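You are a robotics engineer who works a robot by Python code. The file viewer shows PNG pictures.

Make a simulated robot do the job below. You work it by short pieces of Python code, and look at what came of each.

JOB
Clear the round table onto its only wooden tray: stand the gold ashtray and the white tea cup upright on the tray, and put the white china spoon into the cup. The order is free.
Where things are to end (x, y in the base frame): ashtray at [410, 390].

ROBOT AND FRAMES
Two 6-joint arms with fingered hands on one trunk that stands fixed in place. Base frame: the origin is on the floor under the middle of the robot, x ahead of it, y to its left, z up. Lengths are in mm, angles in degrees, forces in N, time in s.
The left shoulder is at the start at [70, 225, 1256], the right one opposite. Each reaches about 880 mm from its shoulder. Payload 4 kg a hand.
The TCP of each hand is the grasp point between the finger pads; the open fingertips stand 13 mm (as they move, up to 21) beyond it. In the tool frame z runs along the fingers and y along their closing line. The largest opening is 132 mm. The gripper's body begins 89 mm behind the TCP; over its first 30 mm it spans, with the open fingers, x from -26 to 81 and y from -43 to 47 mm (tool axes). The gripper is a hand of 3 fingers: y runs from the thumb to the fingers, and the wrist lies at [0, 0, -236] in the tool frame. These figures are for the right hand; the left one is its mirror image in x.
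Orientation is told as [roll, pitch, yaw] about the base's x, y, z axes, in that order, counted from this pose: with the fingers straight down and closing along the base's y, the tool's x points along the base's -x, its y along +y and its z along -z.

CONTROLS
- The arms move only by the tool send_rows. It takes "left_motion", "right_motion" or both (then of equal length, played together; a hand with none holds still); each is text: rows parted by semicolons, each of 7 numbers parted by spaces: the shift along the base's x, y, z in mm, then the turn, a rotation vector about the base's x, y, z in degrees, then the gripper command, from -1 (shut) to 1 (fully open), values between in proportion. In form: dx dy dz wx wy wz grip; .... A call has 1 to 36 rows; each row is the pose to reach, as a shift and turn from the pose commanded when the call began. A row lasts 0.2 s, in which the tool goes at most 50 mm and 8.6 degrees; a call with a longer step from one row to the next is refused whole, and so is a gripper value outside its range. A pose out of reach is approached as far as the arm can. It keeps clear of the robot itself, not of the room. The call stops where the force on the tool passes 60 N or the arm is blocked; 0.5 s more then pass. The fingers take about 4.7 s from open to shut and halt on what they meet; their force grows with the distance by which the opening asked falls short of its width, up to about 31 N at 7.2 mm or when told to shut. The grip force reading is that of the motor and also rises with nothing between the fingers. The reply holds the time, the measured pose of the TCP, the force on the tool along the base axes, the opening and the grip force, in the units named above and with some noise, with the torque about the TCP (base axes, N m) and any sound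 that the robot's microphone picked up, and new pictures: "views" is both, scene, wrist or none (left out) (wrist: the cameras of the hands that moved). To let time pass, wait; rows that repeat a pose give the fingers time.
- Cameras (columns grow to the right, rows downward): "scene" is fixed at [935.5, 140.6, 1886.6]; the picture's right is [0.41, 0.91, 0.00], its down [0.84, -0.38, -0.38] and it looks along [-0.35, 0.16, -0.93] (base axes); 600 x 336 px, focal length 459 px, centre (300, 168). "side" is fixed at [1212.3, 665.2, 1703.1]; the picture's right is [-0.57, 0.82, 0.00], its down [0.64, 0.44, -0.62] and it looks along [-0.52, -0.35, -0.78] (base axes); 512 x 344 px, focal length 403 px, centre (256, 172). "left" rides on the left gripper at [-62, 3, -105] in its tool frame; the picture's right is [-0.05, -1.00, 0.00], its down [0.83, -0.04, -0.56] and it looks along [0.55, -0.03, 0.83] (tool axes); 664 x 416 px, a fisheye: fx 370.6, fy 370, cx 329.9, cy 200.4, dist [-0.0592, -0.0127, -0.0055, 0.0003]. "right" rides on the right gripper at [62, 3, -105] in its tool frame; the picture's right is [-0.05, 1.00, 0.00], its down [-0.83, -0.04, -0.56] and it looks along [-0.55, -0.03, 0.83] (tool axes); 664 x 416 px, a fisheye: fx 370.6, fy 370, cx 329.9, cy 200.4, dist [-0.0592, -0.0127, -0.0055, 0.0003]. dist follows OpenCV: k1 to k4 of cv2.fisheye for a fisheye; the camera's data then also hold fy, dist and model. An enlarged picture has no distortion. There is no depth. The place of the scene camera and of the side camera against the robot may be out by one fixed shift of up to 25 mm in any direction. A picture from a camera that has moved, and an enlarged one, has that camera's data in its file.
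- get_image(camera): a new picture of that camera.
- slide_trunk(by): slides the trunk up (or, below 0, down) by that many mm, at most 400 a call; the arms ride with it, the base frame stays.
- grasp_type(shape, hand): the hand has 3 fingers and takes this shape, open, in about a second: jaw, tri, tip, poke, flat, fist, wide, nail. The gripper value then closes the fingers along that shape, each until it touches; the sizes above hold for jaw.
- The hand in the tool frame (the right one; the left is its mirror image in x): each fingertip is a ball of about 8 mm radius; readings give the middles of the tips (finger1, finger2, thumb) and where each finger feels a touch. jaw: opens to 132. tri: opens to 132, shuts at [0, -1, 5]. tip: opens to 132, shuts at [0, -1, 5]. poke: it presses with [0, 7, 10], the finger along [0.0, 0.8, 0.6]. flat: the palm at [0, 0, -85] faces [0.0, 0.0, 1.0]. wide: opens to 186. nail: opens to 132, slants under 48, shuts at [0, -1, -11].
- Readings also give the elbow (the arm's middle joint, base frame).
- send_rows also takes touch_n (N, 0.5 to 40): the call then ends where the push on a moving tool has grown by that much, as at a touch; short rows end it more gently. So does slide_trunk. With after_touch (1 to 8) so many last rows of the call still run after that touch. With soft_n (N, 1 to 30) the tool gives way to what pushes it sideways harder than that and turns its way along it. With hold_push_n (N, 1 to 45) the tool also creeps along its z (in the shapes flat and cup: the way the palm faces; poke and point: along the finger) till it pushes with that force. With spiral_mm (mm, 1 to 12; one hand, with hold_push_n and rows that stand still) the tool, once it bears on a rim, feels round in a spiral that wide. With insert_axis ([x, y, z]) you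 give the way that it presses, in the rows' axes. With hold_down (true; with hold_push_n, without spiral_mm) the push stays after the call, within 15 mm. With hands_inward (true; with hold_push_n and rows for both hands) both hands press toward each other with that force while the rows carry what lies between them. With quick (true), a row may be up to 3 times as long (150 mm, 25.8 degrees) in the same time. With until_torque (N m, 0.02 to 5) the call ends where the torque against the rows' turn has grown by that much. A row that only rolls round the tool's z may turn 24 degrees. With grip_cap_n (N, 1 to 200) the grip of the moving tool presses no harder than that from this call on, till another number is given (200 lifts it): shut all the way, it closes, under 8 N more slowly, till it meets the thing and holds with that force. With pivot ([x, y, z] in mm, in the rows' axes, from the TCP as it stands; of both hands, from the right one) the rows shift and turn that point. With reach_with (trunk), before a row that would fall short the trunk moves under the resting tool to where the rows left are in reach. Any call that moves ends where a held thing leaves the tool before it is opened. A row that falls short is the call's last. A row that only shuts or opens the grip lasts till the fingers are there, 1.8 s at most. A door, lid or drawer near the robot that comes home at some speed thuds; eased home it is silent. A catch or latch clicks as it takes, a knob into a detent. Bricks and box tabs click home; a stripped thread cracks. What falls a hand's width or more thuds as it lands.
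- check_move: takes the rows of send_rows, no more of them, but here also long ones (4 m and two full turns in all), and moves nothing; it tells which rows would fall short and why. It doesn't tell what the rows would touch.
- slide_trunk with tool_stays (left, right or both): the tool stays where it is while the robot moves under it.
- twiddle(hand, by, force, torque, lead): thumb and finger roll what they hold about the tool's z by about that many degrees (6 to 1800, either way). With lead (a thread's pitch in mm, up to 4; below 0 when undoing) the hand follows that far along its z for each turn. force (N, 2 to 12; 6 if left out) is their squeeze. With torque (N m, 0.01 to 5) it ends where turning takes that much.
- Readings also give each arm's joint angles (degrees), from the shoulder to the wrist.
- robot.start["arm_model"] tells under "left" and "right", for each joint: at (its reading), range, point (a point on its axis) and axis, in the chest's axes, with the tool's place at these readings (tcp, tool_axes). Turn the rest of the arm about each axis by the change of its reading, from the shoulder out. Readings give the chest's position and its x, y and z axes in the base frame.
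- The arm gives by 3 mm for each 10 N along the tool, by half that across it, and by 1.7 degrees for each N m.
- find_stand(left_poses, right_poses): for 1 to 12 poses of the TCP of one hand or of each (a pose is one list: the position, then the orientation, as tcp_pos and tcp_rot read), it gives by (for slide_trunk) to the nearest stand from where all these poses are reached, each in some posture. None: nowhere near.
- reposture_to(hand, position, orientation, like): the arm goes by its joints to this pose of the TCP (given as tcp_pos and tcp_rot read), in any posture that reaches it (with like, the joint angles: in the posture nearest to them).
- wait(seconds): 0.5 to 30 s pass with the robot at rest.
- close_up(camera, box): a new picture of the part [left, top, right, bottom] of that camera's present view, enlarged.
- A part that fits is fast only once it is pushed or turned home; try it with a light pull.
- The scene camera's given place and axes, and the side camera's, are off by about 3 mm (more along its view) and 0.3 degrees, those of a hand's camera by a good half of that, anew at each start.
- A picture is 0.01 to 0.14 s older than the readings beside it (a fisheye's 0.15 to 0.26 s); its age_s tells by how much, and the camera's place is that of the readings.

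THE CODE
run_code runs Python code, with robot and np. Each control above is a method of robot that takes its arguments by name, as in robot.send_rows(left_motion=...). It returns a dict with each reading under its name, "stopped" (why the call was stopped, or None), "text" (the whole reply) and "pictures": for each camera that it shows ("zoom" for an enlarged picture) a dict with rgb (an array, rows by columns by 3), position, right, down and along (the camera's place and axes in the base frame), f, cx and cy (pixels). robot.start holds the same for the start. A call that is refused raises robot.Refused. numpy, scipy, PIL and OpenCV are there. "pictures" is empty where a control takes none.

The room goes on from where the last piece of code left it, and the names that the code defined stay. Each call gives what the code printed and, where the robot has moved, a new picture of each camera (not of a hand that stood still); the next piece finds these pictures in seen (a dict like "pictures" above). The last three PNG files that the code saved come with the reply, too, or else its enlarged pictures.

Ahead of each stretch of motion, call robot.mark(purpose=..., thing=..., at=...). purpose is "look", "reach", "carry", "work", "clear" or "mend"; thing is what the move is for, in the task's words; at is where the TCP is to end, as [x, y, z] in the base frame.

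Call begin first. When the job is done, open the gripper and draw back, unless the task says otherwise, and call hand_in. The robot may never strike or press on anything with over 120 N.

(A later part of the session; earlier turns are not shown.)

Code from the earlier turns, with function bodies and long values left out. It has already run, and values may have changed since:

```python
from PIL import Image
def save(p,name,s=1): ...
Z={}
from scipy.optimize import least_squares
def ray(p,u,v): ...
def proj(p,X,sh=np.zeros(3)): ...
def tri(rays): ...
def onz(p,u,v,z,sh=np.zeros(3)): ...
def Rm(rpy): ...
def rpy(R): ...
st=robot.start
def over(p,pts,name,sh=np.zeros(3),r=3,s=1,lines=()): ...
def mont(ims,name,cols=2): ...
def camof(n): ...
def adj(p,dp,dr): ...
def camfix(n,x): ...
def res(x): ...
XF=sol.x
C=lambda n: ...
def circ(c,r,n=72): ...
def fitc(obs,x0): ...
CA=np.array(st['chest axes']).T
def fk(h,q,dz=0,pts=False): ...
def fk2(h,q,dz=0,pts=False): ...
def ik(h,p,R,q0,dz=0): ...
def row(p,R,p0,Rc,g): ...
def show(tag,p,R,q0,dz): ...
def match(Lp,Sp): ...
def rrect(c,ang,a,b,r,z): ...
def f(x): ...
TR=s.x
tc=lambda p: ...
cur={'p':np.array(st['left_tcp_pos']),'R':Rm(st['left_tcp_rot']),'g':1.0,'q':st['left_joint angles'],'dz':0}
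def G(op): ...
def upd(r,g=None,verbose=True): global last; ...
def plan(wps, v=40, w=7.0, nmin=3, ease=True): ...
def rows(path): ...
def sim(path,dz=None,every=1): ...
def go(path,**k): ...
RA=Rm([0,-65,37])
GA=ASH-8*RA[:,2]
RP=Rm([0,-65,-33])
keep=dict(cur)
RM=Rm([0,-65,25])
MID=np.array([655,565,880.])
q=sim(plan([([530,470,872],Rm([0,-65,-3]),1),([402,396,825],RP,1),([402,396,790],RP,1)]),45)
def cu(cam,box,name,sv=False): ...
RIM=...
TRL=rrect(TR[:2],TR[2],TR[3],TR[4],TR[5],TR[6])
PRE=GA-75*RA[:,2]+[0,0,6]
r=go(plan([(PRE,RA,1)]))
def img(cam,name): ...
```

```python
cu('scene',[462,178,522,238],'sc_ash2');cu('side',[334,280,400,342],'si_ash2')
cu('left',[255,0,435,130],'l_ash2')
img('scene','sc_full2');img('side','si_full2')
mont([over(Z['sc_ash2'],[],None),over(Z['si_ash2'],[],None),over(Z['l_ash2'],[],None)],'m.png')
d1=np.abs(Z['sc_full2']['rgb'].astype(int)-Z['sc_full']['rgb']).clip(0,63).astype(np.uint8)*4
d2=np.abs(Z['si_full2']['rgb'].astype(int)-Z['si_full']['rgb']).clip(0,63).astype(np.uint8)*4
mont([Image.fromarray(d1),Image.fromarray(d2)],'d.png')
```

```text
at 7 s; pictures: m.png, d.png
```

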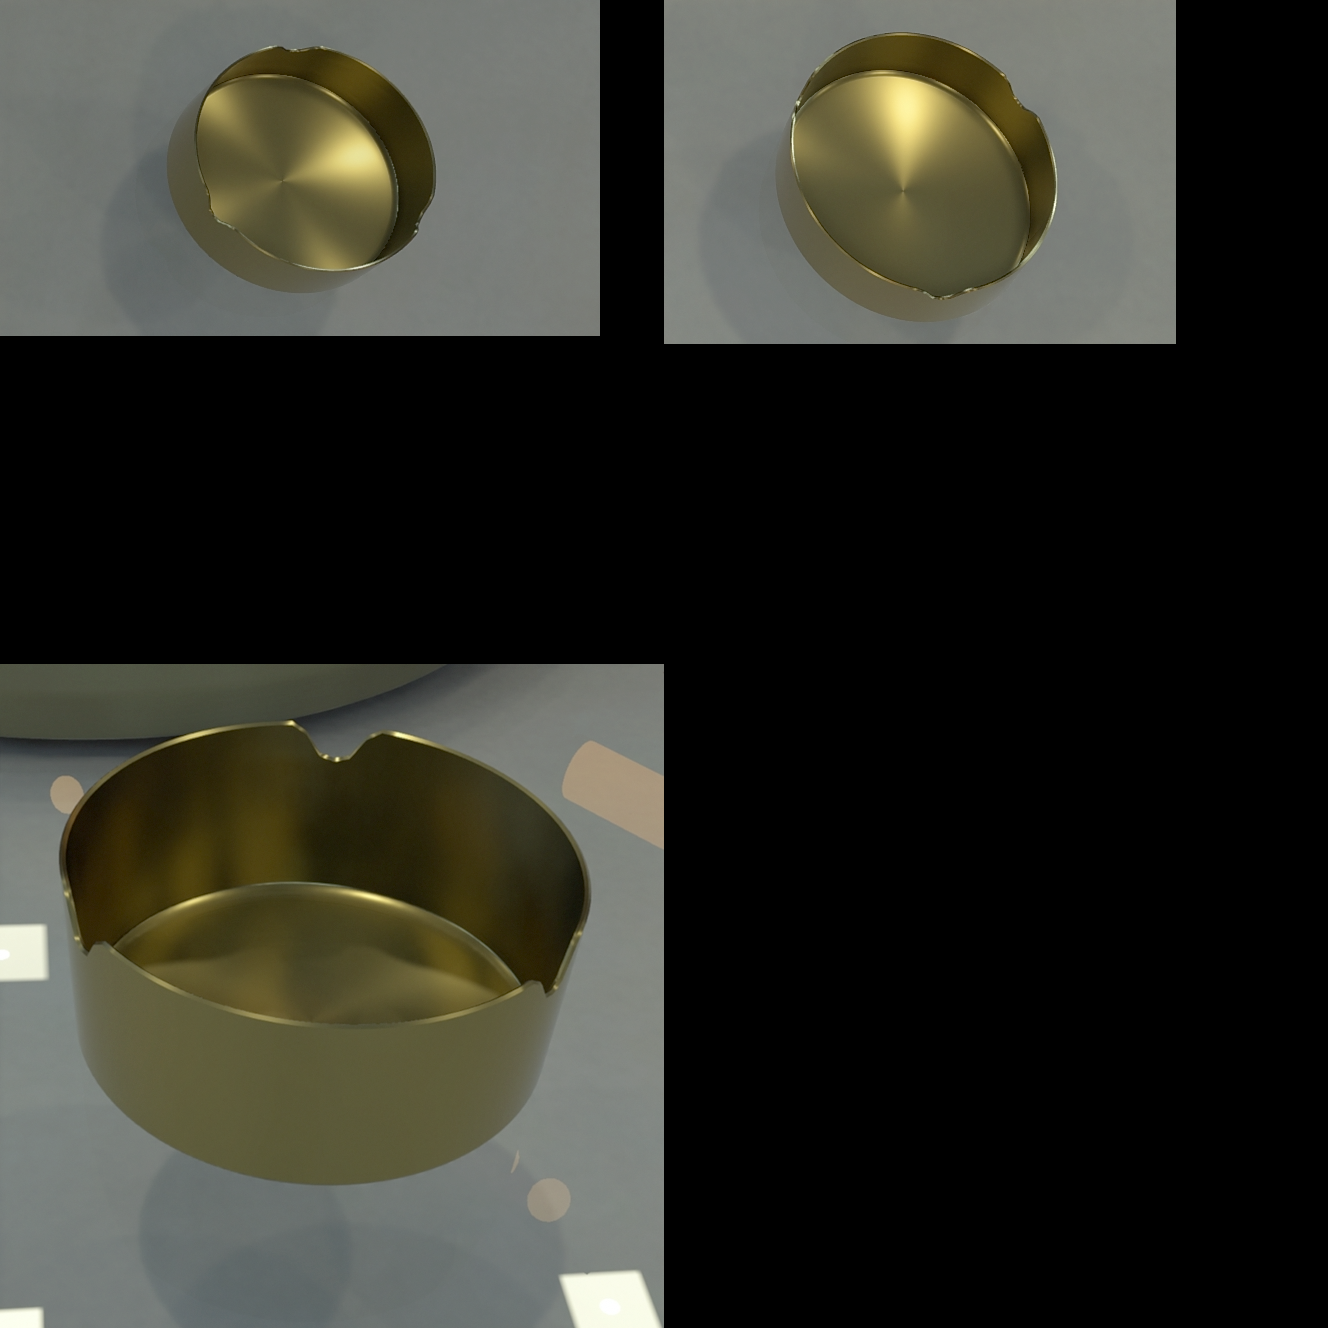

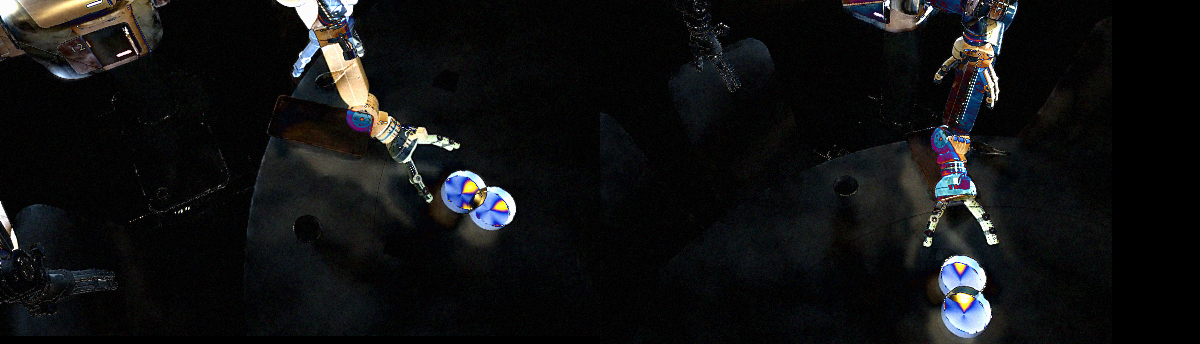

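```python
print('c',tri([ray(C('sc_ash2'),282,181),ray(C('si_ash2'),239.5,190)]))
o_sc=[(195.5,140),(436,178),(335,270.5),(230,62),(400,88),(280,258)]
o_si=[(238,32.5),(392.5,185),(127,145),(165,236),(360,264),(310,54)]
o_l=[(60,192),(591,228),(340,364),(200,334),(460,347),(200,68),(480,101),(105,112),(560,160)]
print(fitc([(C('sc_ash2'),o_sc),(C('si_ash2'),o_si)],[840,690,860,50]))
a2=fitc([(C('sc_ash2'),o_sc),(C('si_ash2'),o_si),(Z['l_ash2'],o_l)],[840,690,860,50]);print(a2)
def f(x): return [np.linalg.norm(onz(Z['l_ash2'],u,v,x[2])[:2]-x[:2])-49.8 for u,v in o_l]
s=least_squares(f,[840,690,860]);print('left only',s.x,s.fun);AL=s.x
print('notch',tri([ray(C('sc_ash2'),418,218),ray(C('si_ash2'),277,298),ray(Z['l_ash2'],335,95)]))
mont([over(Z['l_ash2'],[],None,lines=[circ(AL,49.8),circ(AL-[0,0,38],49.8)]),over(Z['l_ash2'],[],None,lines=[circ(a2[0][:3],a2[0][3])])],'m.png')
A2=np.r_[AL[:2],844]
d=A2[:2]-[88,225];print(np.linalg.norm(d),np.degrees(np.arctan2(d[1],d[0])))
for dz in [-250,-300,-350]:
  for pit in [5,10,15,20]:
    R=Rm([0,-(90-pit),32]);p=A2-10*R[:,2]
    q,e=ik('left',p,R,[110,32,0,40,20,20,60],dz)
    t=robot.check_move(left_motion=row(p+CA[:,2]*(-171-dz),R,cur['p'],cur['R'],1))['text'].split('\n')[0]
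    print(dz,pit,q,round(e,1),t[:190])
```

```text
c (array([843. , 691.9, 824.3]), [0.17254936120648712, 0.1725493612063108])
(array([842.9, 692.2, 860.3,  49.8]), np.float64(0.9782659709370378))
(array([842.7, 692.6, 860.3,  50. ]), np.float64(1.2223533711888024))
left only [840.8 692.1 861.5] [ 0.1  0.7  0.4 -0.3 -0.5  0.2 -0.5 -0.1 -0.1]
notch (array([883.6, 719.9, 853.4]), [0.5502966216403493, 0.6139367187664052, 0.8332779159071992])
885.9455608397557 31.817755065886878
-250 5 [83.1 31.1  0.  10.7  3.3 12.1 90.9] 11.6 left hand would fall short: row 1 (row 1: the arm is stretched; short by 31.0 mm and 4.0 degrees; no clear posture reaches the last pose from here; with reach_with the robot looks for a plac
-250 10 [85.1 31.4  0.  10.7  2.2  5.8 91. ] 10.3 left hand would fall short: row 1 (row 1: the arm is stretched; short by 32.0 mm and 3.0 degrees; no clear posture reaches the last pose from here; with reach_with the robot looks for a plac
-250 15 [87.2 31.5  0.  10.7  4.4 -0.5 87.7] 11.3 left hand would fall short: row 1 (row 1: the arm is stretched; short by 35.0 mm and 3.0 degrees; no clear posture reaches the last pose from here; with reach_with the robot looks for a plac
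-250 20 [89.1 31.7  0.  10.7  0.3 -6.6 90.8] 14.6 left hand would fall short: row 1 (row 1: the arm is stretched; short by 46.0 mm and 2.0 degrees; no clear posture reaches the last pose from here; with reach_with the robot looks for a plac
-300 5 [88.  31.6  0.  10.7  2.4  8.3 89.3] 3.7 left hand would fall short: row 1 (row 1: the arm is stretched; short by 26.0 mm and 3.0 degrees; no clear posture reaches the last pose from here; with reach_with the robot looks for a plac
-300 10 [90.2 31.7  0.  10.7  8.2  1.6 82.3] 3.9 left hand would fall short: row 1 (row 1: the arm is stretched; short by 29.0 mm and 3.0 degrees; no clear posture reaches the last pose from here; with reach_with the robot looks for a plac
-300 15 [92.3 31.8  0.  10.7 -4.2 -4.9 93.6] 6.5 left hand would fall short: row 1 (row 1: the arm is stretched; short by 39.0 mm and 2.0 degrees; no clear posture reaches the last pose from here; with reach_with the robot looks for a plac
-300 20 [ 94.2  31.9   0.   10.7  -3.7 -10.9  92.1] 11.3 left hand would fall short: row 1 (row 1: the arm is stretched; short by 50.0 mm and 2.0 degrees; no clear posture reaches the last pose from here; with reach_with the robot looks for a plac
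-350 5 [95.8 31.9  0.  15.1  3.5  6.1 84. ] 0.0 left hand would fall short: row 1 (row 1: the arm is stretched; short by 25.0 mm and 3.0 degrees; no clear posture reaches the last pose from here; with reach_with the robot looks for a plac
-350 10 [ 95.4  31.8   0.   10.7 167.5   2.9 -79.7] 1.4 left hand would fall short: row 1 (row 1: the arm is stretched; short by 34.0 mm and 3.0 degrees; no clear posture reaches the last pose from here; with reach_with the robot looks for a plac
-350 15 [97.5 31.8  0.  10.7 -7.1 -9.3 93.8] 5.6 left hand would fall short: row 1 (row 1: the arm is stretched; short by 46.0 mm and 3.0 degrees; no clear posture reaches the last pose from here; with reach_with the robot looks for a plac
-350 20 [ 99.3  31.8   0.   10.7  -6.8 -15.   92.7] 11.7 left hand would fall short: row 1 (row 1: the arm is stretched; short by 58.0 mm and 2.0 degrees; no clear posture reaches the last pose from here; with reach_with the robot looks for a plac
at 7 s; pictures: scene, side, m.png
```

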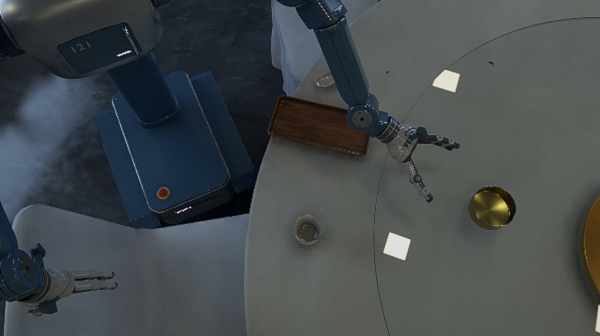

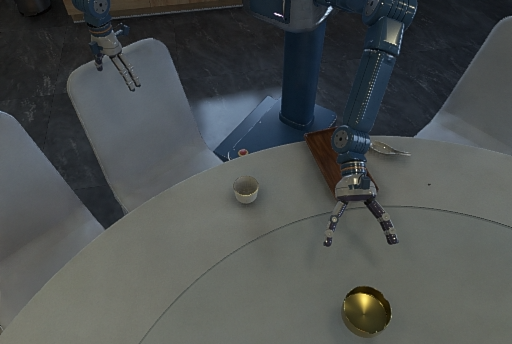

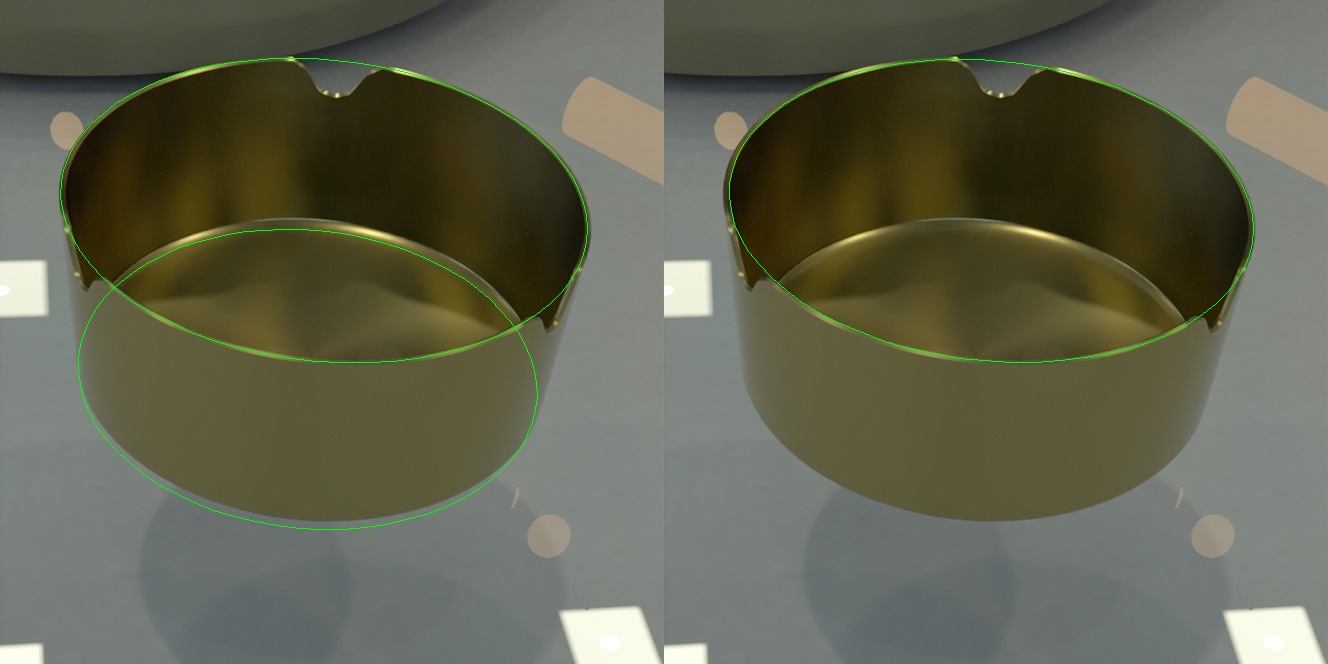

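```python
A2=np.array([842.3,692.6,860.6]);er=np.array([np.cos(np.radians(31.8)),np.sin(np.radians(31.8)),0]);et=np.array([-er[1],er[0],0])
TH=np.array(last['left_fingertips'][2])
def hookpose(s,pit,yaw,z=857.):
    R=Rm([0,pit-90,yaw]);b=A2+er*(-48.7+s);b[2]=z
    return b-R@TH,R
def reach_ok(p,R,dz):
    sh=CA[:,2]*(cur['dz']-dz)
    t=robot.check_move(left_motion='; '.join([row(p+sh-60*er,R,cur['p'],cur['R'],1),row(p+sh,R,cur['p'],cur['R'],1)]))['text'].split('\n')[0]
    return t.startswith('every'),t
for dz in [-171,-230,-280,-320]:
    for pit in [15,20,25,30]:
        lo,hi=-40,50
        for _ in range(6):
            m=(lo+hi)/2
            if reach_ok(*hookpose(m,pit,51),dz)[0]: lo=m
            else: hi=m
        p,R=hookpose(lo,pit,51)
        print(dz,pit,'s max',round(lo,1),ik('left',p,R,[110,32,0,40,100,25,0],dz)[0],reach_ok(*hookpose(lo+4,pit,51),dz)[1][30:130])
cu('scene',[385,110,475,210],'sc_h3');cu('side',[310,175,410,255],'si_h3')
mont([over(Z['sc_h3'],[],None,s=1.5),over(Z['si_h3'],[],None,s=1.5)],'m.png')
```

```text
-171 15 s max 12.0 [94.4 32.   0.  36.4 47.3 26.1 49.1] w 2 (row 2: the arm is stretched; short by 5.0 mm and 0.0 degrees; the last pose is in reach with th
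-171 20 s max 12.0 [96.3 32.4  0.  35.8 59.7 21.6 36. ] w 2 (row 2: the arm is stretched; short by 6.0 mm and 0.0 degrees; the last pose is in reach with th
-171 25 s max 7.8 [98.9 33.   0.  36.6 75.  19.  19.8] w 2 (row 2: the arm is stretched; short by 6.0 mm and 0.0 degrees; the last pose is in reach with th
-171 30 s max 2.2 [101.   33.5   0.   36.6  94.5  18.2  -0.5] w 2 (row 2: the arm is stretched; short by 5.0 mm and 0.0 degrees; the last pose is in reach with th
-230 15 s max 24.7 [100.7  32.7   0.   36.   55.8  23.7  36.3] w 2 (row 2: the arm is stretched; short by 6.0 mm and 0.0 degrees; the last pose is in reach with th
-230 20 s max 21.9 [102.9  33.    0.   36.   70.8  20.8  20.6] w 2 (row 2: the arm is stretched; short by 6.0 mm and 0.0 degrees; the last pose is in reach with th
-230 25 s max 16.2 [105.3  33.5   0.   36.4  88.1  19.9   2.6] w 2 (row 2: the arm is stretched; short by 6.0 mm and 0.0 degrees; no clear posture reaches the last
-230 30 s max 9.2 [107.2  33.9   0.   36.1 106.2  21.  -16.1] w 2 (row 2: the arm is stretched; short by 5.0 mm and 0.0 degrees; no clear posture reaches the last
-280 15 s max 30.3 [106.2  33.    0.   36.1  64.1  22.7  24.4] w 2 (row 2: the arm is stretched; short by 6.0 mm and 0.0 degrees; no clear posture reaches the last
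-280 20 s max 26.1 [108.2  33.3   0.   35.9  80.9  21.1   7.1] w 2 (row 2: the arm is stretched; short by 6.0 mm and 0.0 degrees; no clear posture reaches the last
-280 25 s max 19.1 [110.5  33.6   0.   36.2  97.7  21.7 -10.2] w 2 (row 2: the arm is stretched; short by 5.0 mm and 0.0 degrees; no clear posture reaches the last
-280 30 s max 12.0 [111.7  33.8   0.   34.7 114.7  24.3 -27.4] w 2 (row 2: the arm is stretched; short by 6.0 mm and 0.0 degrees; no clear posture reaches the last
-320 15 s max 31.7 [110.6  33.1   0.   36.3  71.1  22.5  14.7] w 2 (row 2: the arm is stretched; short by 6.0 mm and 0.0 degrees; no clear posture reaches the last
-320 20 s max 26.1 [112.7  33.3   0.   36.2  87.8  22.2  -2.5] w 2 (row 2: the arm is stretched; short by 5.0 mm and 0.0 degrees; no clear posture reaches the last
-320 25 s max 19.1 [114.4  33.5   0.   35.5 104.6  23.8 -19.5] w 2 (row 2: the arm is stretched; short by 5.0 mm and 0.0 degrees; no clear posture reaches the last
-320 30 s max 9.2 [116.4  33.7   0.   35.3 117.3  27.1 -32.6] w 2 (row 2: the arm is stretched; short by 5.0 mm and 0.0 degrees; no clear posture reaches the last
at 7 s; pictures: scene, side, m.png
```

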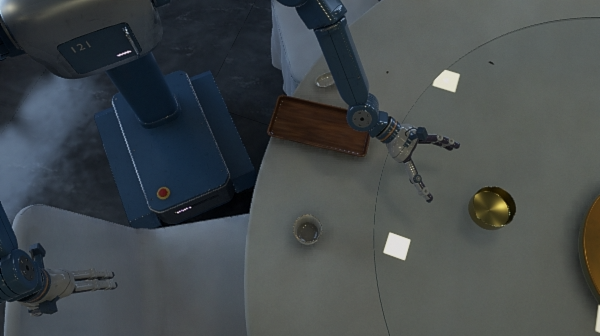

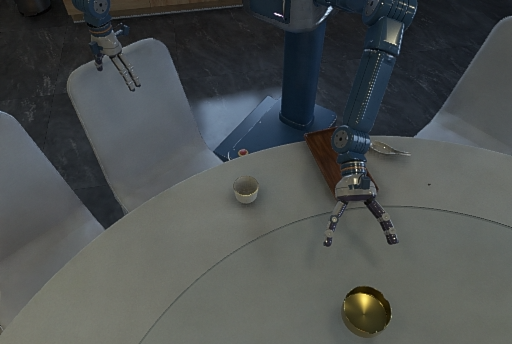

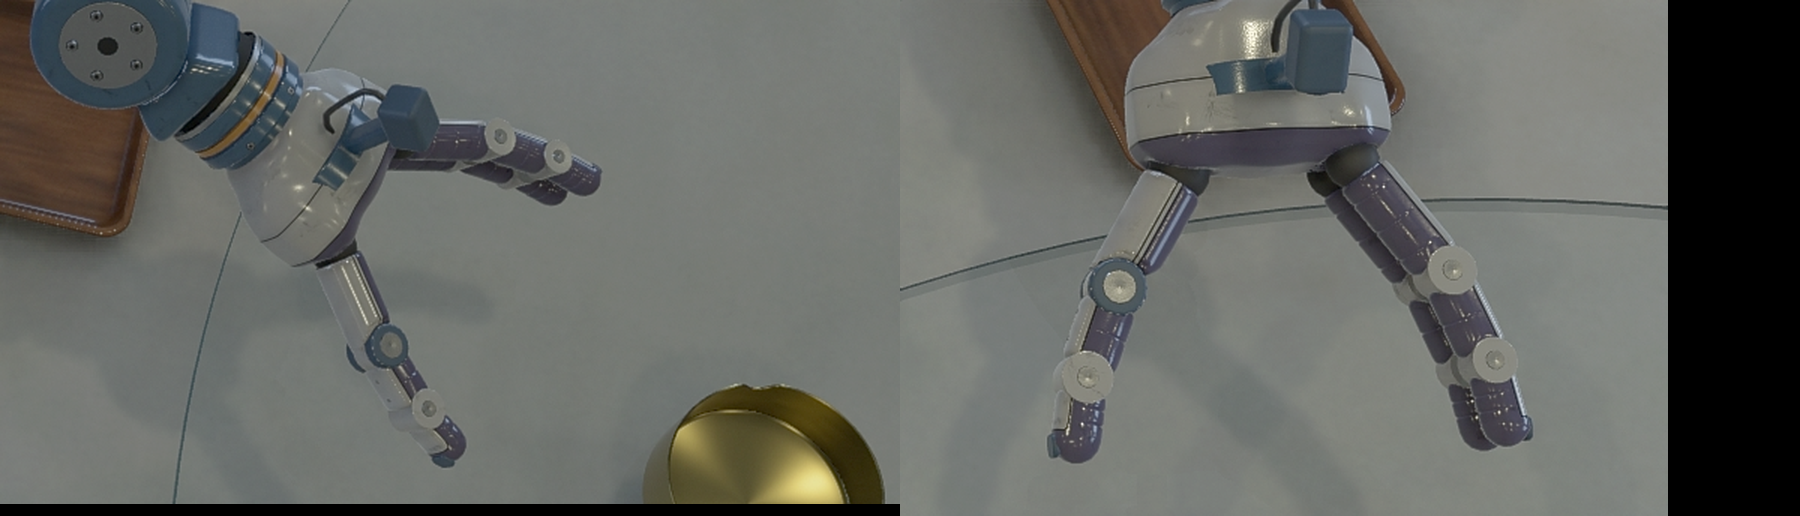

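```python
print(ik('right',np.array(st['right_tcp_pos']),Rm(st['right_tcp_rot']),st['right_joint angles'],-255))
def ballpose(b,pit,yaw):
    R=Rm([0,pit-90,yaw]);return np.array(b)-R@TH,R
B0=A2+er*(-48.7+14);B0[2]=863
keep=dict(cur)
def vsim(wps,dz,**k):
    P=plan(wps,**k);q=sim(P,dz,2);cur.update(p=P[-1][0],R=P[-1][1],q=q);print()
vsim([(*ballpose(B0+[0,0,14],25,51),1)],-255)
vsim([(*ballpose(B0,25,51),1)],-255)
B1=B0-105*er-[0,0,2.5]
vsim([(*ballpose(B1,37,51),1)],-255)
A3=A2-100*er;RA=Rm([0,-53,46]);GA=np.r_[A3[:2],845]-8*RA[:,2]
vsim([(cur['p']+[0,0,20],cur['R'],1),(GA+[0,0,35],RA,1),(GA,RA,1)],-255)
RM=Rm([0,-53,44]);MID=np.array([640,540,885.])
vsim([(GA+[-8,-5,25],RA,1),(MID,RM,1)],-255)
q=cur['q']
for dz in [-180,-100,-30,45]: q=show('mid',MID,RM,q,dz)
cur['q']=q;RP=Rm([0,-53,-33])
vsim([([520,455,865],Rm([0,-53,8]),1),(np.array([402,396,822]),RP,1),(np.array([402,396,790]),RP,1)],45)
cur.update(keep)
```

```text
(array([135. ,   0. ,   0. ,  53.9,   0. , -80.1, -90. ]), np.float64(7.803620772851005e-05))
0 [721.1 622.1 885.3] [ -0.9 -65.4  39.3] q [135.4  39.4   0.   78.5  39.5  27.6  32.6] 0.0
2 [740.3 682.8 880.8] [ -0.4 -65.1  46.6] q [123.4  36.1   0.   58.6  62.6  23.2  18.2] 0.0
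4 [751.7 719.2 878.1] [  0. -65.  51.] q [112.4  34.1   0.   40.2  90.3  21.8  -3.5] 0.0

0 [751.7 719.2 874.6] [  0. -65.  51.] q [111.9  34.1   0.   40.1  89.9  21.7  -2.8] 0.0
2 [751.7 719.2 864.1] [  0. -65.  51.] q [110.6  34.    0.   39.7  88.6  21.2  -0.7] 0.0

0 [741.8 713.1 863.9] [  0.  -63.7  51. ] q [114.8  34.9   0.   45.9  83.1  22.4   3.1] 0.0
2 [692.4 682.5 862.9] [  0. -57.  51.] q [130.6  39.8   0.   67.   74.   28.7   6.1] 0.0
4 [662.7 664.1 862.3] [ -0. -53.  51.] q [138.4  43.1   0.   76.2  73.5  33.    3.4] 0.0

0 [662.7 664.1 874.9] [ -0. -53.  51.] q [139.9  43.1   0.   76.1  75.5  33.7   0.8] 0.0
2 [714.9 647.4 884.4] [  0.  -53.   48.2] q [131.3  35.2   0.   64.   93.6  28.5 -11.1] 0.0
4 [752.9 635.3 862.4] [  0. -53.  46.] q [121.6  30.7   0.   53.1 107.3  25.1 -20.1] 0.0
5 [752.9 635.3 849.8] [  0. -53.  46.] q [120.2  30.7   0.   53.1 105.6  24.3 -17.9] 0.0

0 [750.6 634.  860.6] [  0. -53.  46.] q [122.1  30.9   0.   54.4 105.2  25.  -18.2] 0.0
2 [714.5 606.5 881.9] [  0.  -53.   45.2] q [135.   33.6   0.   72.5  84.9  28.7  -2.1] 0.0
4 [664.6 562.4 884.8] [ -0.  -53.   44.3] q [146.7  37.1   0.   92.2  67.4  36.6  12.9] 0.0
6 [640. 540. 885.] [  0. -53.  44.] q [151.5  38.7   0.  100.6  62.4  41.1  17.4] 0.0

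mid -180 [141.1  38.7   0.  100.5  49.3  40.3  33.1] 0.0 elbow [ 275.4  426.7 1248.5] wrist [ 504.2  408.9 1027.3]
mid -100 [127.8  35.8   0.   97.   37.8  39.6  50.2] 0.0 elbow [ 319.6  414.1 1287.1] wrist [ 504.2  408.9 1027.3]
mid -30 [115.1  31.9   0.   91.   30.7  39.2  63.7] 0.0 elbow [ 355.6  395.8 1309. ] wrist [ 504.2  408.9 1027.3]
mid 45 [101.   27.3   0.   81.2  27.1  38.2  74.9] 0.0 elbow [ 382.4  373.  1319.7] wrist [ 504.3  408.9 1027.3]
0 [631.9 533.6 884.2] [  0.  -53.   41.7] q [101.9  28.4   0.   84.3  22.2  40.   76.8] 0.0
2 [592.2 503.4 879.1] [ -0.  -53.   30.2] q [104.6  35.1   0.   96.2   1.8  47.9  80.1] 0.0
4 [546.7 471.6 870.9] [  0.  -53.   16.5] q [105.4  45.2   0.  104.6 -19.1  53.   76.2] 0.0
6 [502.2 445.1 861.4] [  0.  -53.    2.7] q [105.4  56.6   0.  108.1 -39.9  51.3  70.4] 0.0
8 [450.4 418.8 852. ] [  0. -53. -11.] q [106.1  69.6   0.  109.5 -62.3  44.1  66.2] 0.0
10 [410.2 399.8 836.8] [  0.  -53.  -24.8] q [103.   73.5   0.  105.9 -85.4  41.2  73.5] 0.0
12 [402.  396.  803.1] [  0. -53. -33.] q [ 89.   59.4   0.   96.3 -87.2  54.8  80.9] 0.0
13 [402. 396. 790.] [  0. -53. -33.] q [ 84.7  55.4   0.   93.6 -83.9  58.7  81.7] 0.0
at 7 s; pictures: none, as the robot has not moved
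```

```python
ph,RH=ballpose(B0,25,51)
robot.mark(purpose='reach',thing='gold ashtray',at=[round(float(x)) for x in ph])
r=robot.slide_trunk(by=-85,tool_stays='both');upd(r,verbose=False);print(r['stopped'],cur['dz'],cur['p'],r['right_tcp_pos'])
print(robot.check_move(left_motion=rows(plan([(ph+[0,0,15],RH,1),(ph,RH,1)])))['text'])
r=go(plan([(ph+[0,0,15],RH,1)],v=35))
def tipsw(r=None):
    r=r or last
    return np.array(r['left_tcp_pos'])+np.array(r['left_fingertips'])@Rm(r['left_tcp_rot']).T
print(tipsw(),B0)
cu('left',[400,70,664,334],'l_4');cu('scene',[440,160,530,245],'sc_4');cu('side',[325,255,410,344],'si_4')
mont([over(Z['l_4'],tipsw(),None,lines=[circ(A2,50.2)]),over(C('sc_4'),tipsw(),None,lines=[circ(A2,50.2)]),over(C('si_4'),tipsw(),None,lines=[circ(A2,50.2)])],'m.png',3)
```

```text
None -254.79999999999995 [717.1 610.2 886.5] [659.7, -224.4, 940.8]
every row is in reach
left fingertips at the last pose, as now bent (base frame): [[702.0, 773.0, 872.0], [695.0, 765.0, 850.0], [814.0, 675.0, 862.0]]
time: 10.4
left_tcp_pos: [753.7, 720.7, 877.9]
left_tcp_rot: [0.2, -63.7, 51.1]
left_wrist_force: [0.7, 0.5, 0.5]
left_torque: [0.0, 0.02, -0.02]
left_opening: 132.0
left_grip_force: 0.0
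left_shape: jaw
left_fingertips: [[-12.5, 74.1, 5.3], [11.7, 74.0, 5.2], [-0.5, -75.7, 3.7]]
left_joint angles: [110.5, 33.6, 0.0, 36.3, 100.3, 22.1, -12.6]
left_elbow: [332.0, 403.8, 1066.0]
right_tcp_pos: [659.3, -223.5, 939.7]
left joints allow a turn about the tool's z of: [150.0, -190.0]
trunk travel left (down, up): [-534.0, 306.0]
chest position: [20.2, -0.8, 1002.6]
chest axes: [[0.9998, 0.0, -0.0192], [0.0, 1.0, 0.0001], [0.0192, -0.0001, 0.9998]]
[[702.3 775.1 886.9]
 [695.6 766.6 865.2]
 [815.  676.1 876.6]] [812.8 674.3 863. ]
at 10 s; pictures: scene, left, side, m.png
```

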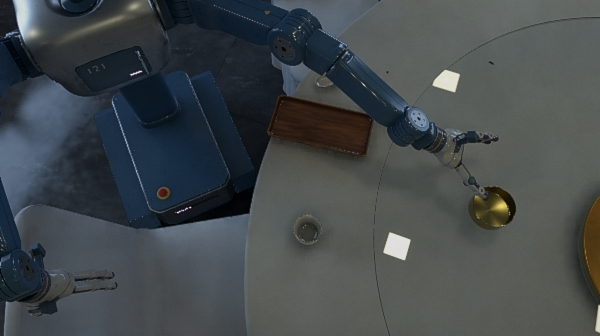

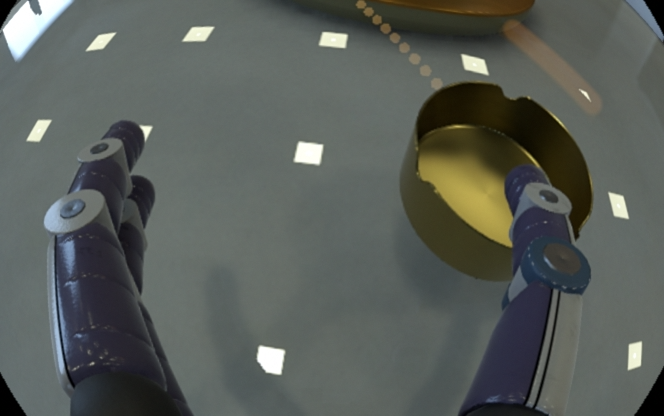

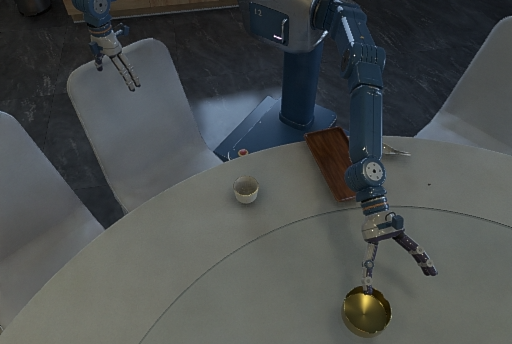

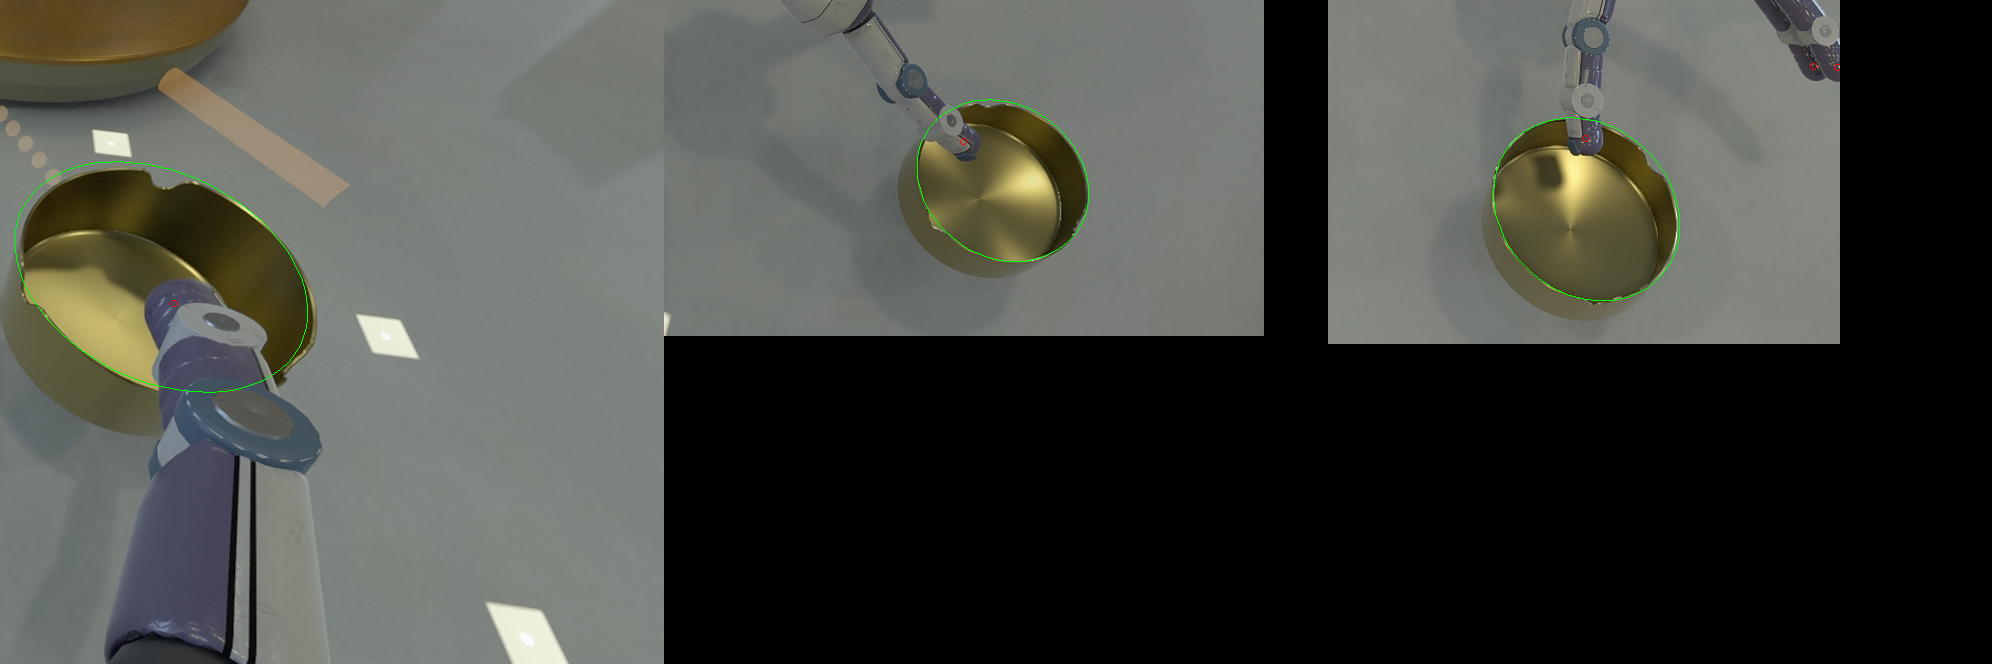

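```python
def rel(L,g=None,**k):
    g=cur['g'] if g is None else g
    s='; '.join(' '.join('%.2f'%v for v in (list(x)+[0,0,0])[:6])+' %.3f'%(x[6] if len(x)>6 else g) for x in L)
    r=robot.send_rows(left_motion=s,**k);upd(r,L[-1][6] if len(L[-1])>6 else g);return r
r=rel([[-0.05*d,-0.03*d,-d] for d in [4,8,10.5,12,13,14,14.8,15.5]],touch_n=2)
print(tipsw())
cu('left',[420,130,620,330],'l_4');cu('scene',[455,165,520,235],'sc_4');cu('side',[340,268,400,340],'si_4')
mont([over(Z['l_4'],tipsw(),None),over(C('sc_4'),tipsw(),None,lines=[circ(A2,50.2)]),over(C('si_4'),tipsw(),None,lines=[circ(A2,50.2)])],'m.png',3)
```

```text
time: 12.4
left_tcp_pos: [754.1, 721.6, 864.6]
left_tcp_rot: [0.0, -63.9, 51.4]
left_wrist_force: [0.4, 0.5, 1.8]
left_torque: [-0.11, -0.08, 0.04]
left_opening: 132.0
left_grip_force: 0.0
left_shape: jaw
left_fingertips: [[-12.5, 74.1, 5.3], [11.7, 74.0, 5.2], [-0.5, -75.7, 3.7]]
left_touch: [-, -, [8.1, -71.4, -6.7]]
left_joint angles: [108.9, 33.7, 0.0, 36.3, 97.8, 21.4, -8.9]
left_elbow: [335.7, 405.4, 1057.5]
right_tcp_pos: [659.2, -223.5, 939.7]
left joints allow a turn about the tool's z of: [150.0, -190.0]
trunk travel left (down, up): [-534.0, 306.0]
chest position: [20.1, -0.8, 1002.6]
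chest axes: [[0.9998, 0.0, -0.0191], [0.0, 1.0, 0.0001], [0.0191, -0.0001, 0.9998]]
[[702.6 775.8 873.5]
 [696.  767.4 851.8]
 [815.5 677.1 863.4]]
at 12 s; pictures: scene, left, side, m.png
```

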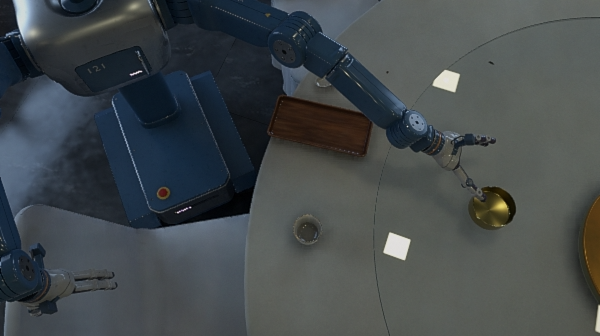

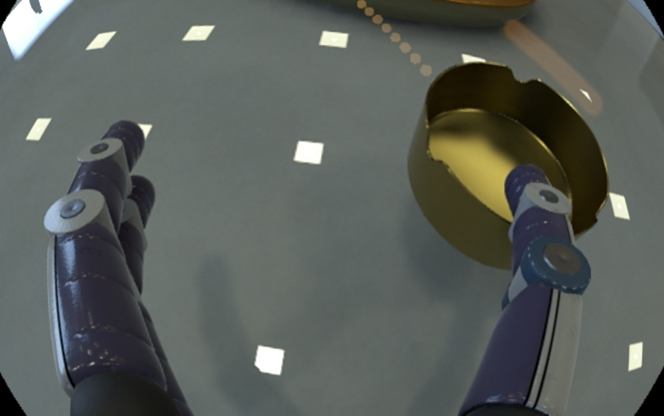

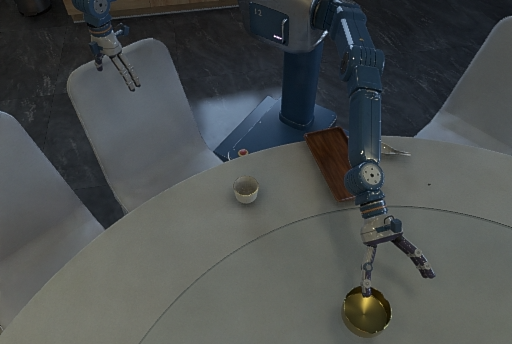

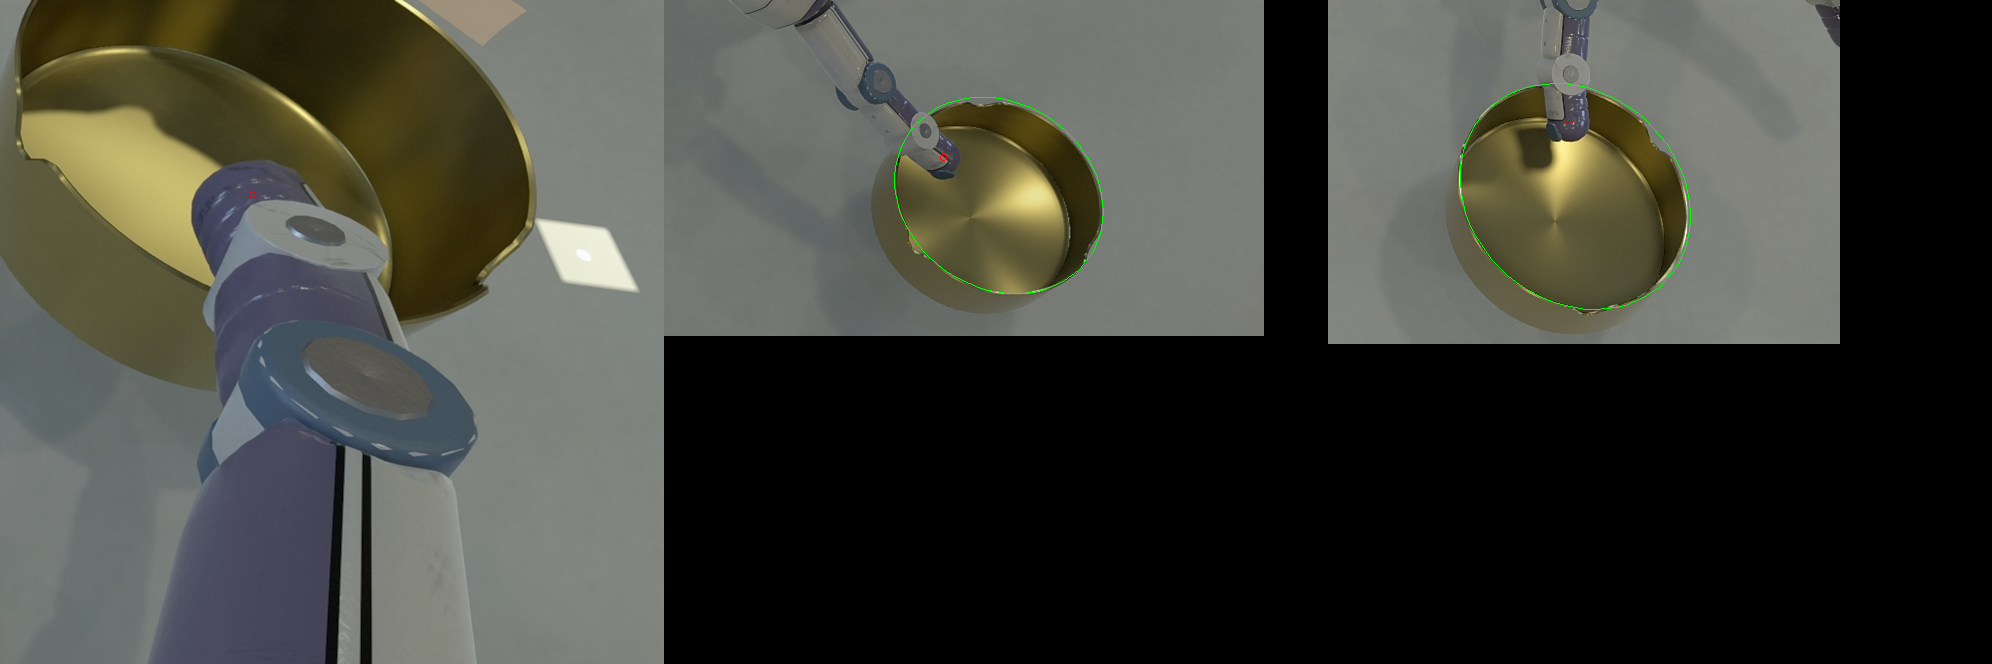

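```python
print(last['stopped'])
b=tipsw()[2]
p1,R1=ballpose(b-103*er-[0,0,1.5],38,51.4)
robot.mark(purpose='work',thing='gold ashtray',at=[round(float(x)) for x in p1])
pm,Rmid=ballpose(b-50*er-[0,0,0.3],32.5,51.4)
r=go(plan([(pm,Rmid,1),(p1,R1,1)],v=9))
print(tipsw())
A3=A2-103*er
def around(cam,X,w,name):
    full={'scene':C('sc_full'),'side':C('si_full')}.get(cam) or img('left','l_now')
    u,v=proj(full,X)[0];H,W=full['rgb'].shape[:2]
    return cu(cam,[int(max(0,u-w)),int(max(0,v-w)),int(min(W,u+w)),int(min(H,v+w))],name)
cu('left',[400,50,640,290],'l_5');around('scene',A3,34,'sc_5');around('side',A3,34,'si_5')
mont([over(Z['l_5'],tipsw(),None),over(C('sc_5'),tipsw(),None,lines=[circ(A3,50.2)]),over(C('si_5'),tipsw(),None,lines=[circ(A3,50.2)])],'m.png',3)
```

```text
None
time: 16.1
left_tcp_pos: [665.4, 664.5, 862.5]
left_tcp_rot: [-0.2, -53.1, 51.4]
left_wrist_force: [-0.7, 1.6, 1.2]
left_torque: [-0.04, -0.04, -0.01]
left_opening: 132.0
left_grip_force: 0.2
left_shape: jaw
left_fingertips: [[-12.5, 74.1, 5.3], [11.7, 74.0, 5.2], [-0.5, -75.7, 3.7]]
left_touch: [-, -, [7.7, -71.2, -8.0]]
left_joint angles: [137.6, 42.7, 0.0, 75.4, 74.2, 32.7, 3.4]
left_elbow: [251.7, 443.4, 1158.6]
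right_tcp_pos: [659.3, -223.4, 939.6]
left joints allow a turn about the tool's z of: [170.0, -170.0]
trunk travel left (down, up): [-534.0, 306.0]
chest position: [20.2, -0.7, 1002.6]
chest axes: [[0.9998, 0.0, -0.0192], [0.0, 1.0, 0.0], [0.0192, 0.0, 0.9998]]
[[615.  720.1 869.2]
 [605.9 708.6 849.9]
 [726.5 619.6 860.8]]
at 16 s; pictures: scene, left, side, m.png
```

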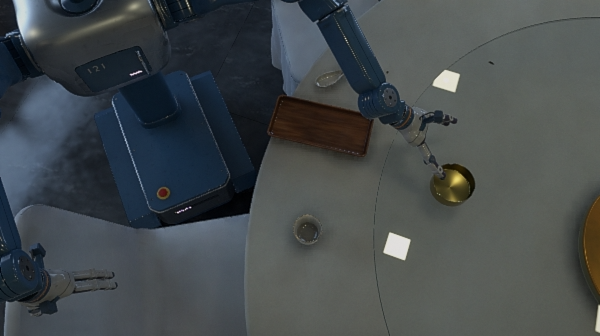

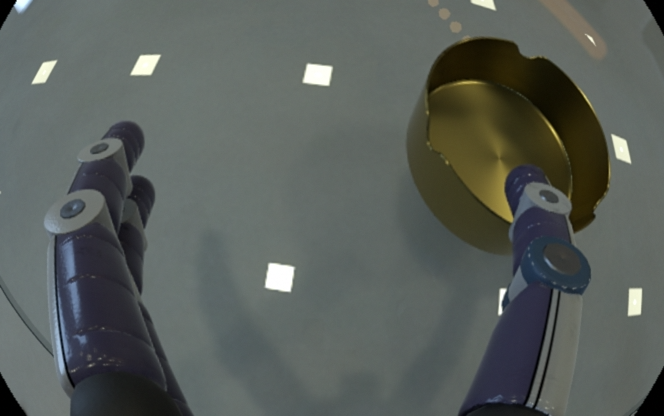

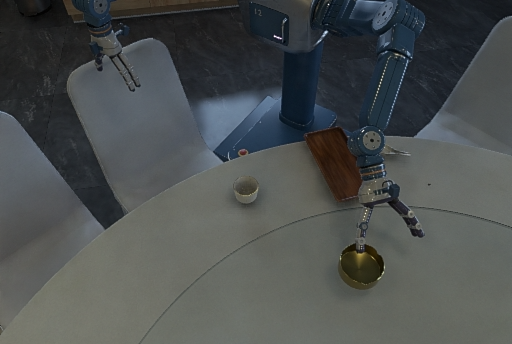

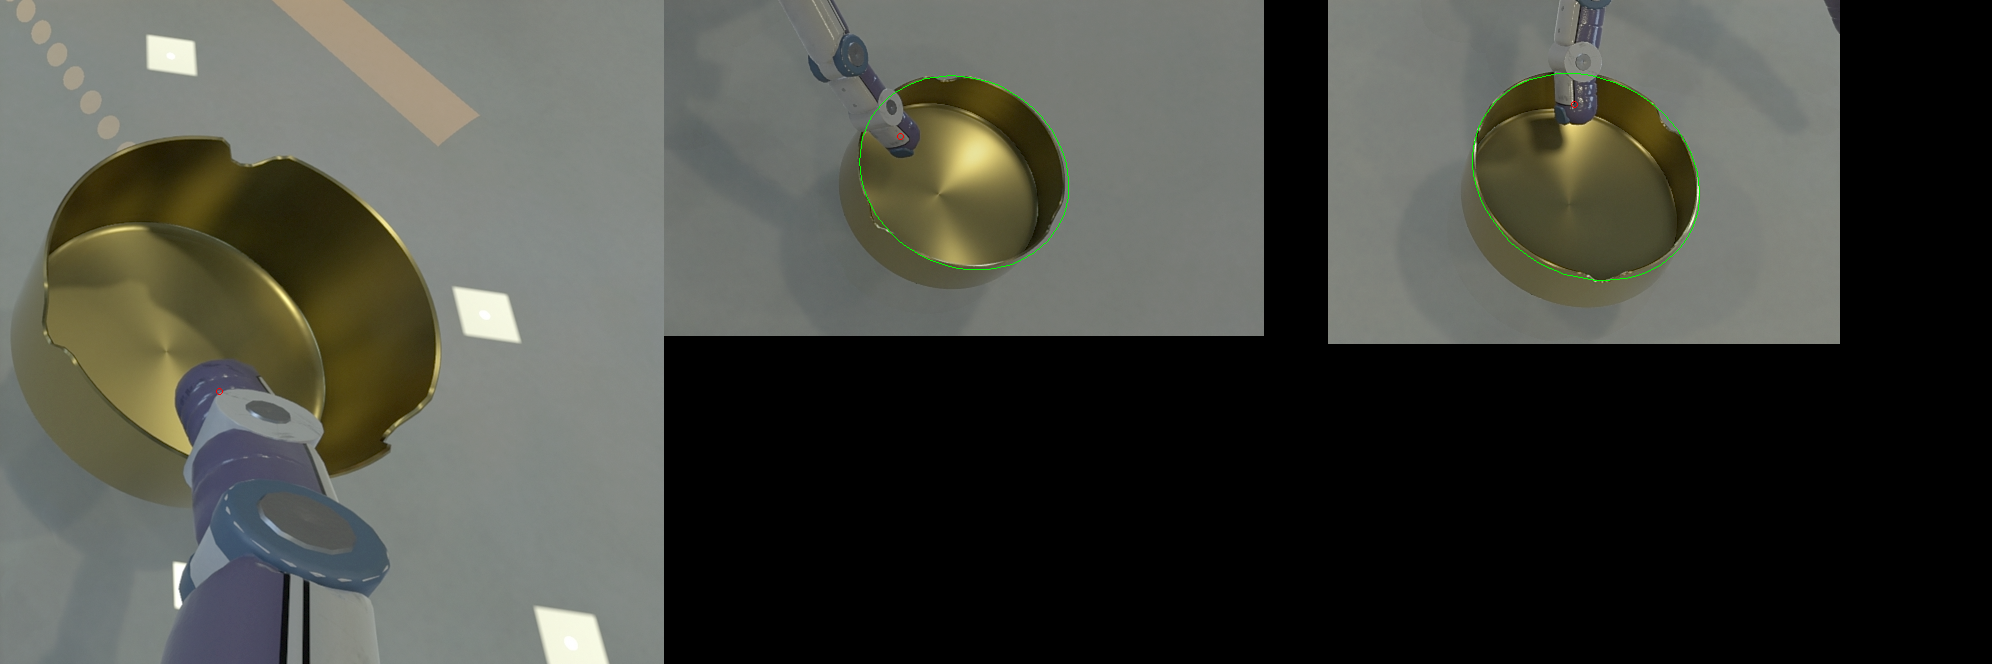

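```python
c=tri([ray(C('sc_5'),938.5-664,195.5),ray(C('si_5'),1569-1328,204)]);print(c,onz(Z['l_5'],166,352,824.5))
A3=np.r_[c[0][:2],860.3]
RA=Rm([0,-53,46]);GA=np.r_[A3[:2],845]-9*RA[:,2]
robot.mark(purpose='reach',thing='gold ashtray',at=[round(float(x)) for x in GA])
P=plan([(cur['p']+[4,2,18],cur['R'],1),(GA+[0,0,32],RA,1)],v=22)
for p,R,g in P: print(p+R@TH)
r=go(P)
img('left','l_6');cu('left',[170,40,490,360],'l_6z')
over(Z['l_6z'],[np.r_[A3[:2],824.5]],'a.png',lines=[circ(A3,50.2)])
```

```text
(array([753.5, 637.2, 824.8]), [0.331142378553613, 0.33114237855355755]) [752.5 635.7 824.5]
[727.2 620.6 867.8]
[732.4 621.1 879.1]
[750.9 612.7 880.2]
[769.2 602.9 880.5]
[787.3 592.5 880.6]
[799.2 585.4 880.6]
[805.2 581.8 880.6]
time: 18.0
left_tcp_pos: [748.9, 631.7, 882.0]
left_tcp_rot: [0.1, -52.7, 45.9]
left_wrist_force: [0.1, 0.7, -0.3]
left_torque: [0.02, -0.01, 0.01]
left_opening: 132.0
left_grip_force: 0.0
left_shape: jaw
left_fingertips: [[-12.5, 74.1, 5.3], [11.7, 74.0, 5.2], [-0.5, -75.7, 3.7]]
left_joint angles: [124.7, 30.9, 0.0, 54.7, 108.3, 26.5, -22.5]
left_elbow: [315.1, 393.9, 1134.6]
right_tcp_pos: [659.4, -223.5, 939.6]
left joints allow a turn about the tool's z of: [140.0, -200.0]
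trunk travel left (down, up): [-534.0, 306.0]
chest position: [20.3, -0.8, 1002.6]
chest axes: [[0.9998, 0.0, -0.0192], [0.0, 1.0, 0.0001], [0.0192, -0.0001, 0.9998]]
at 18 s; pictures: scene, left, side, a.png
```

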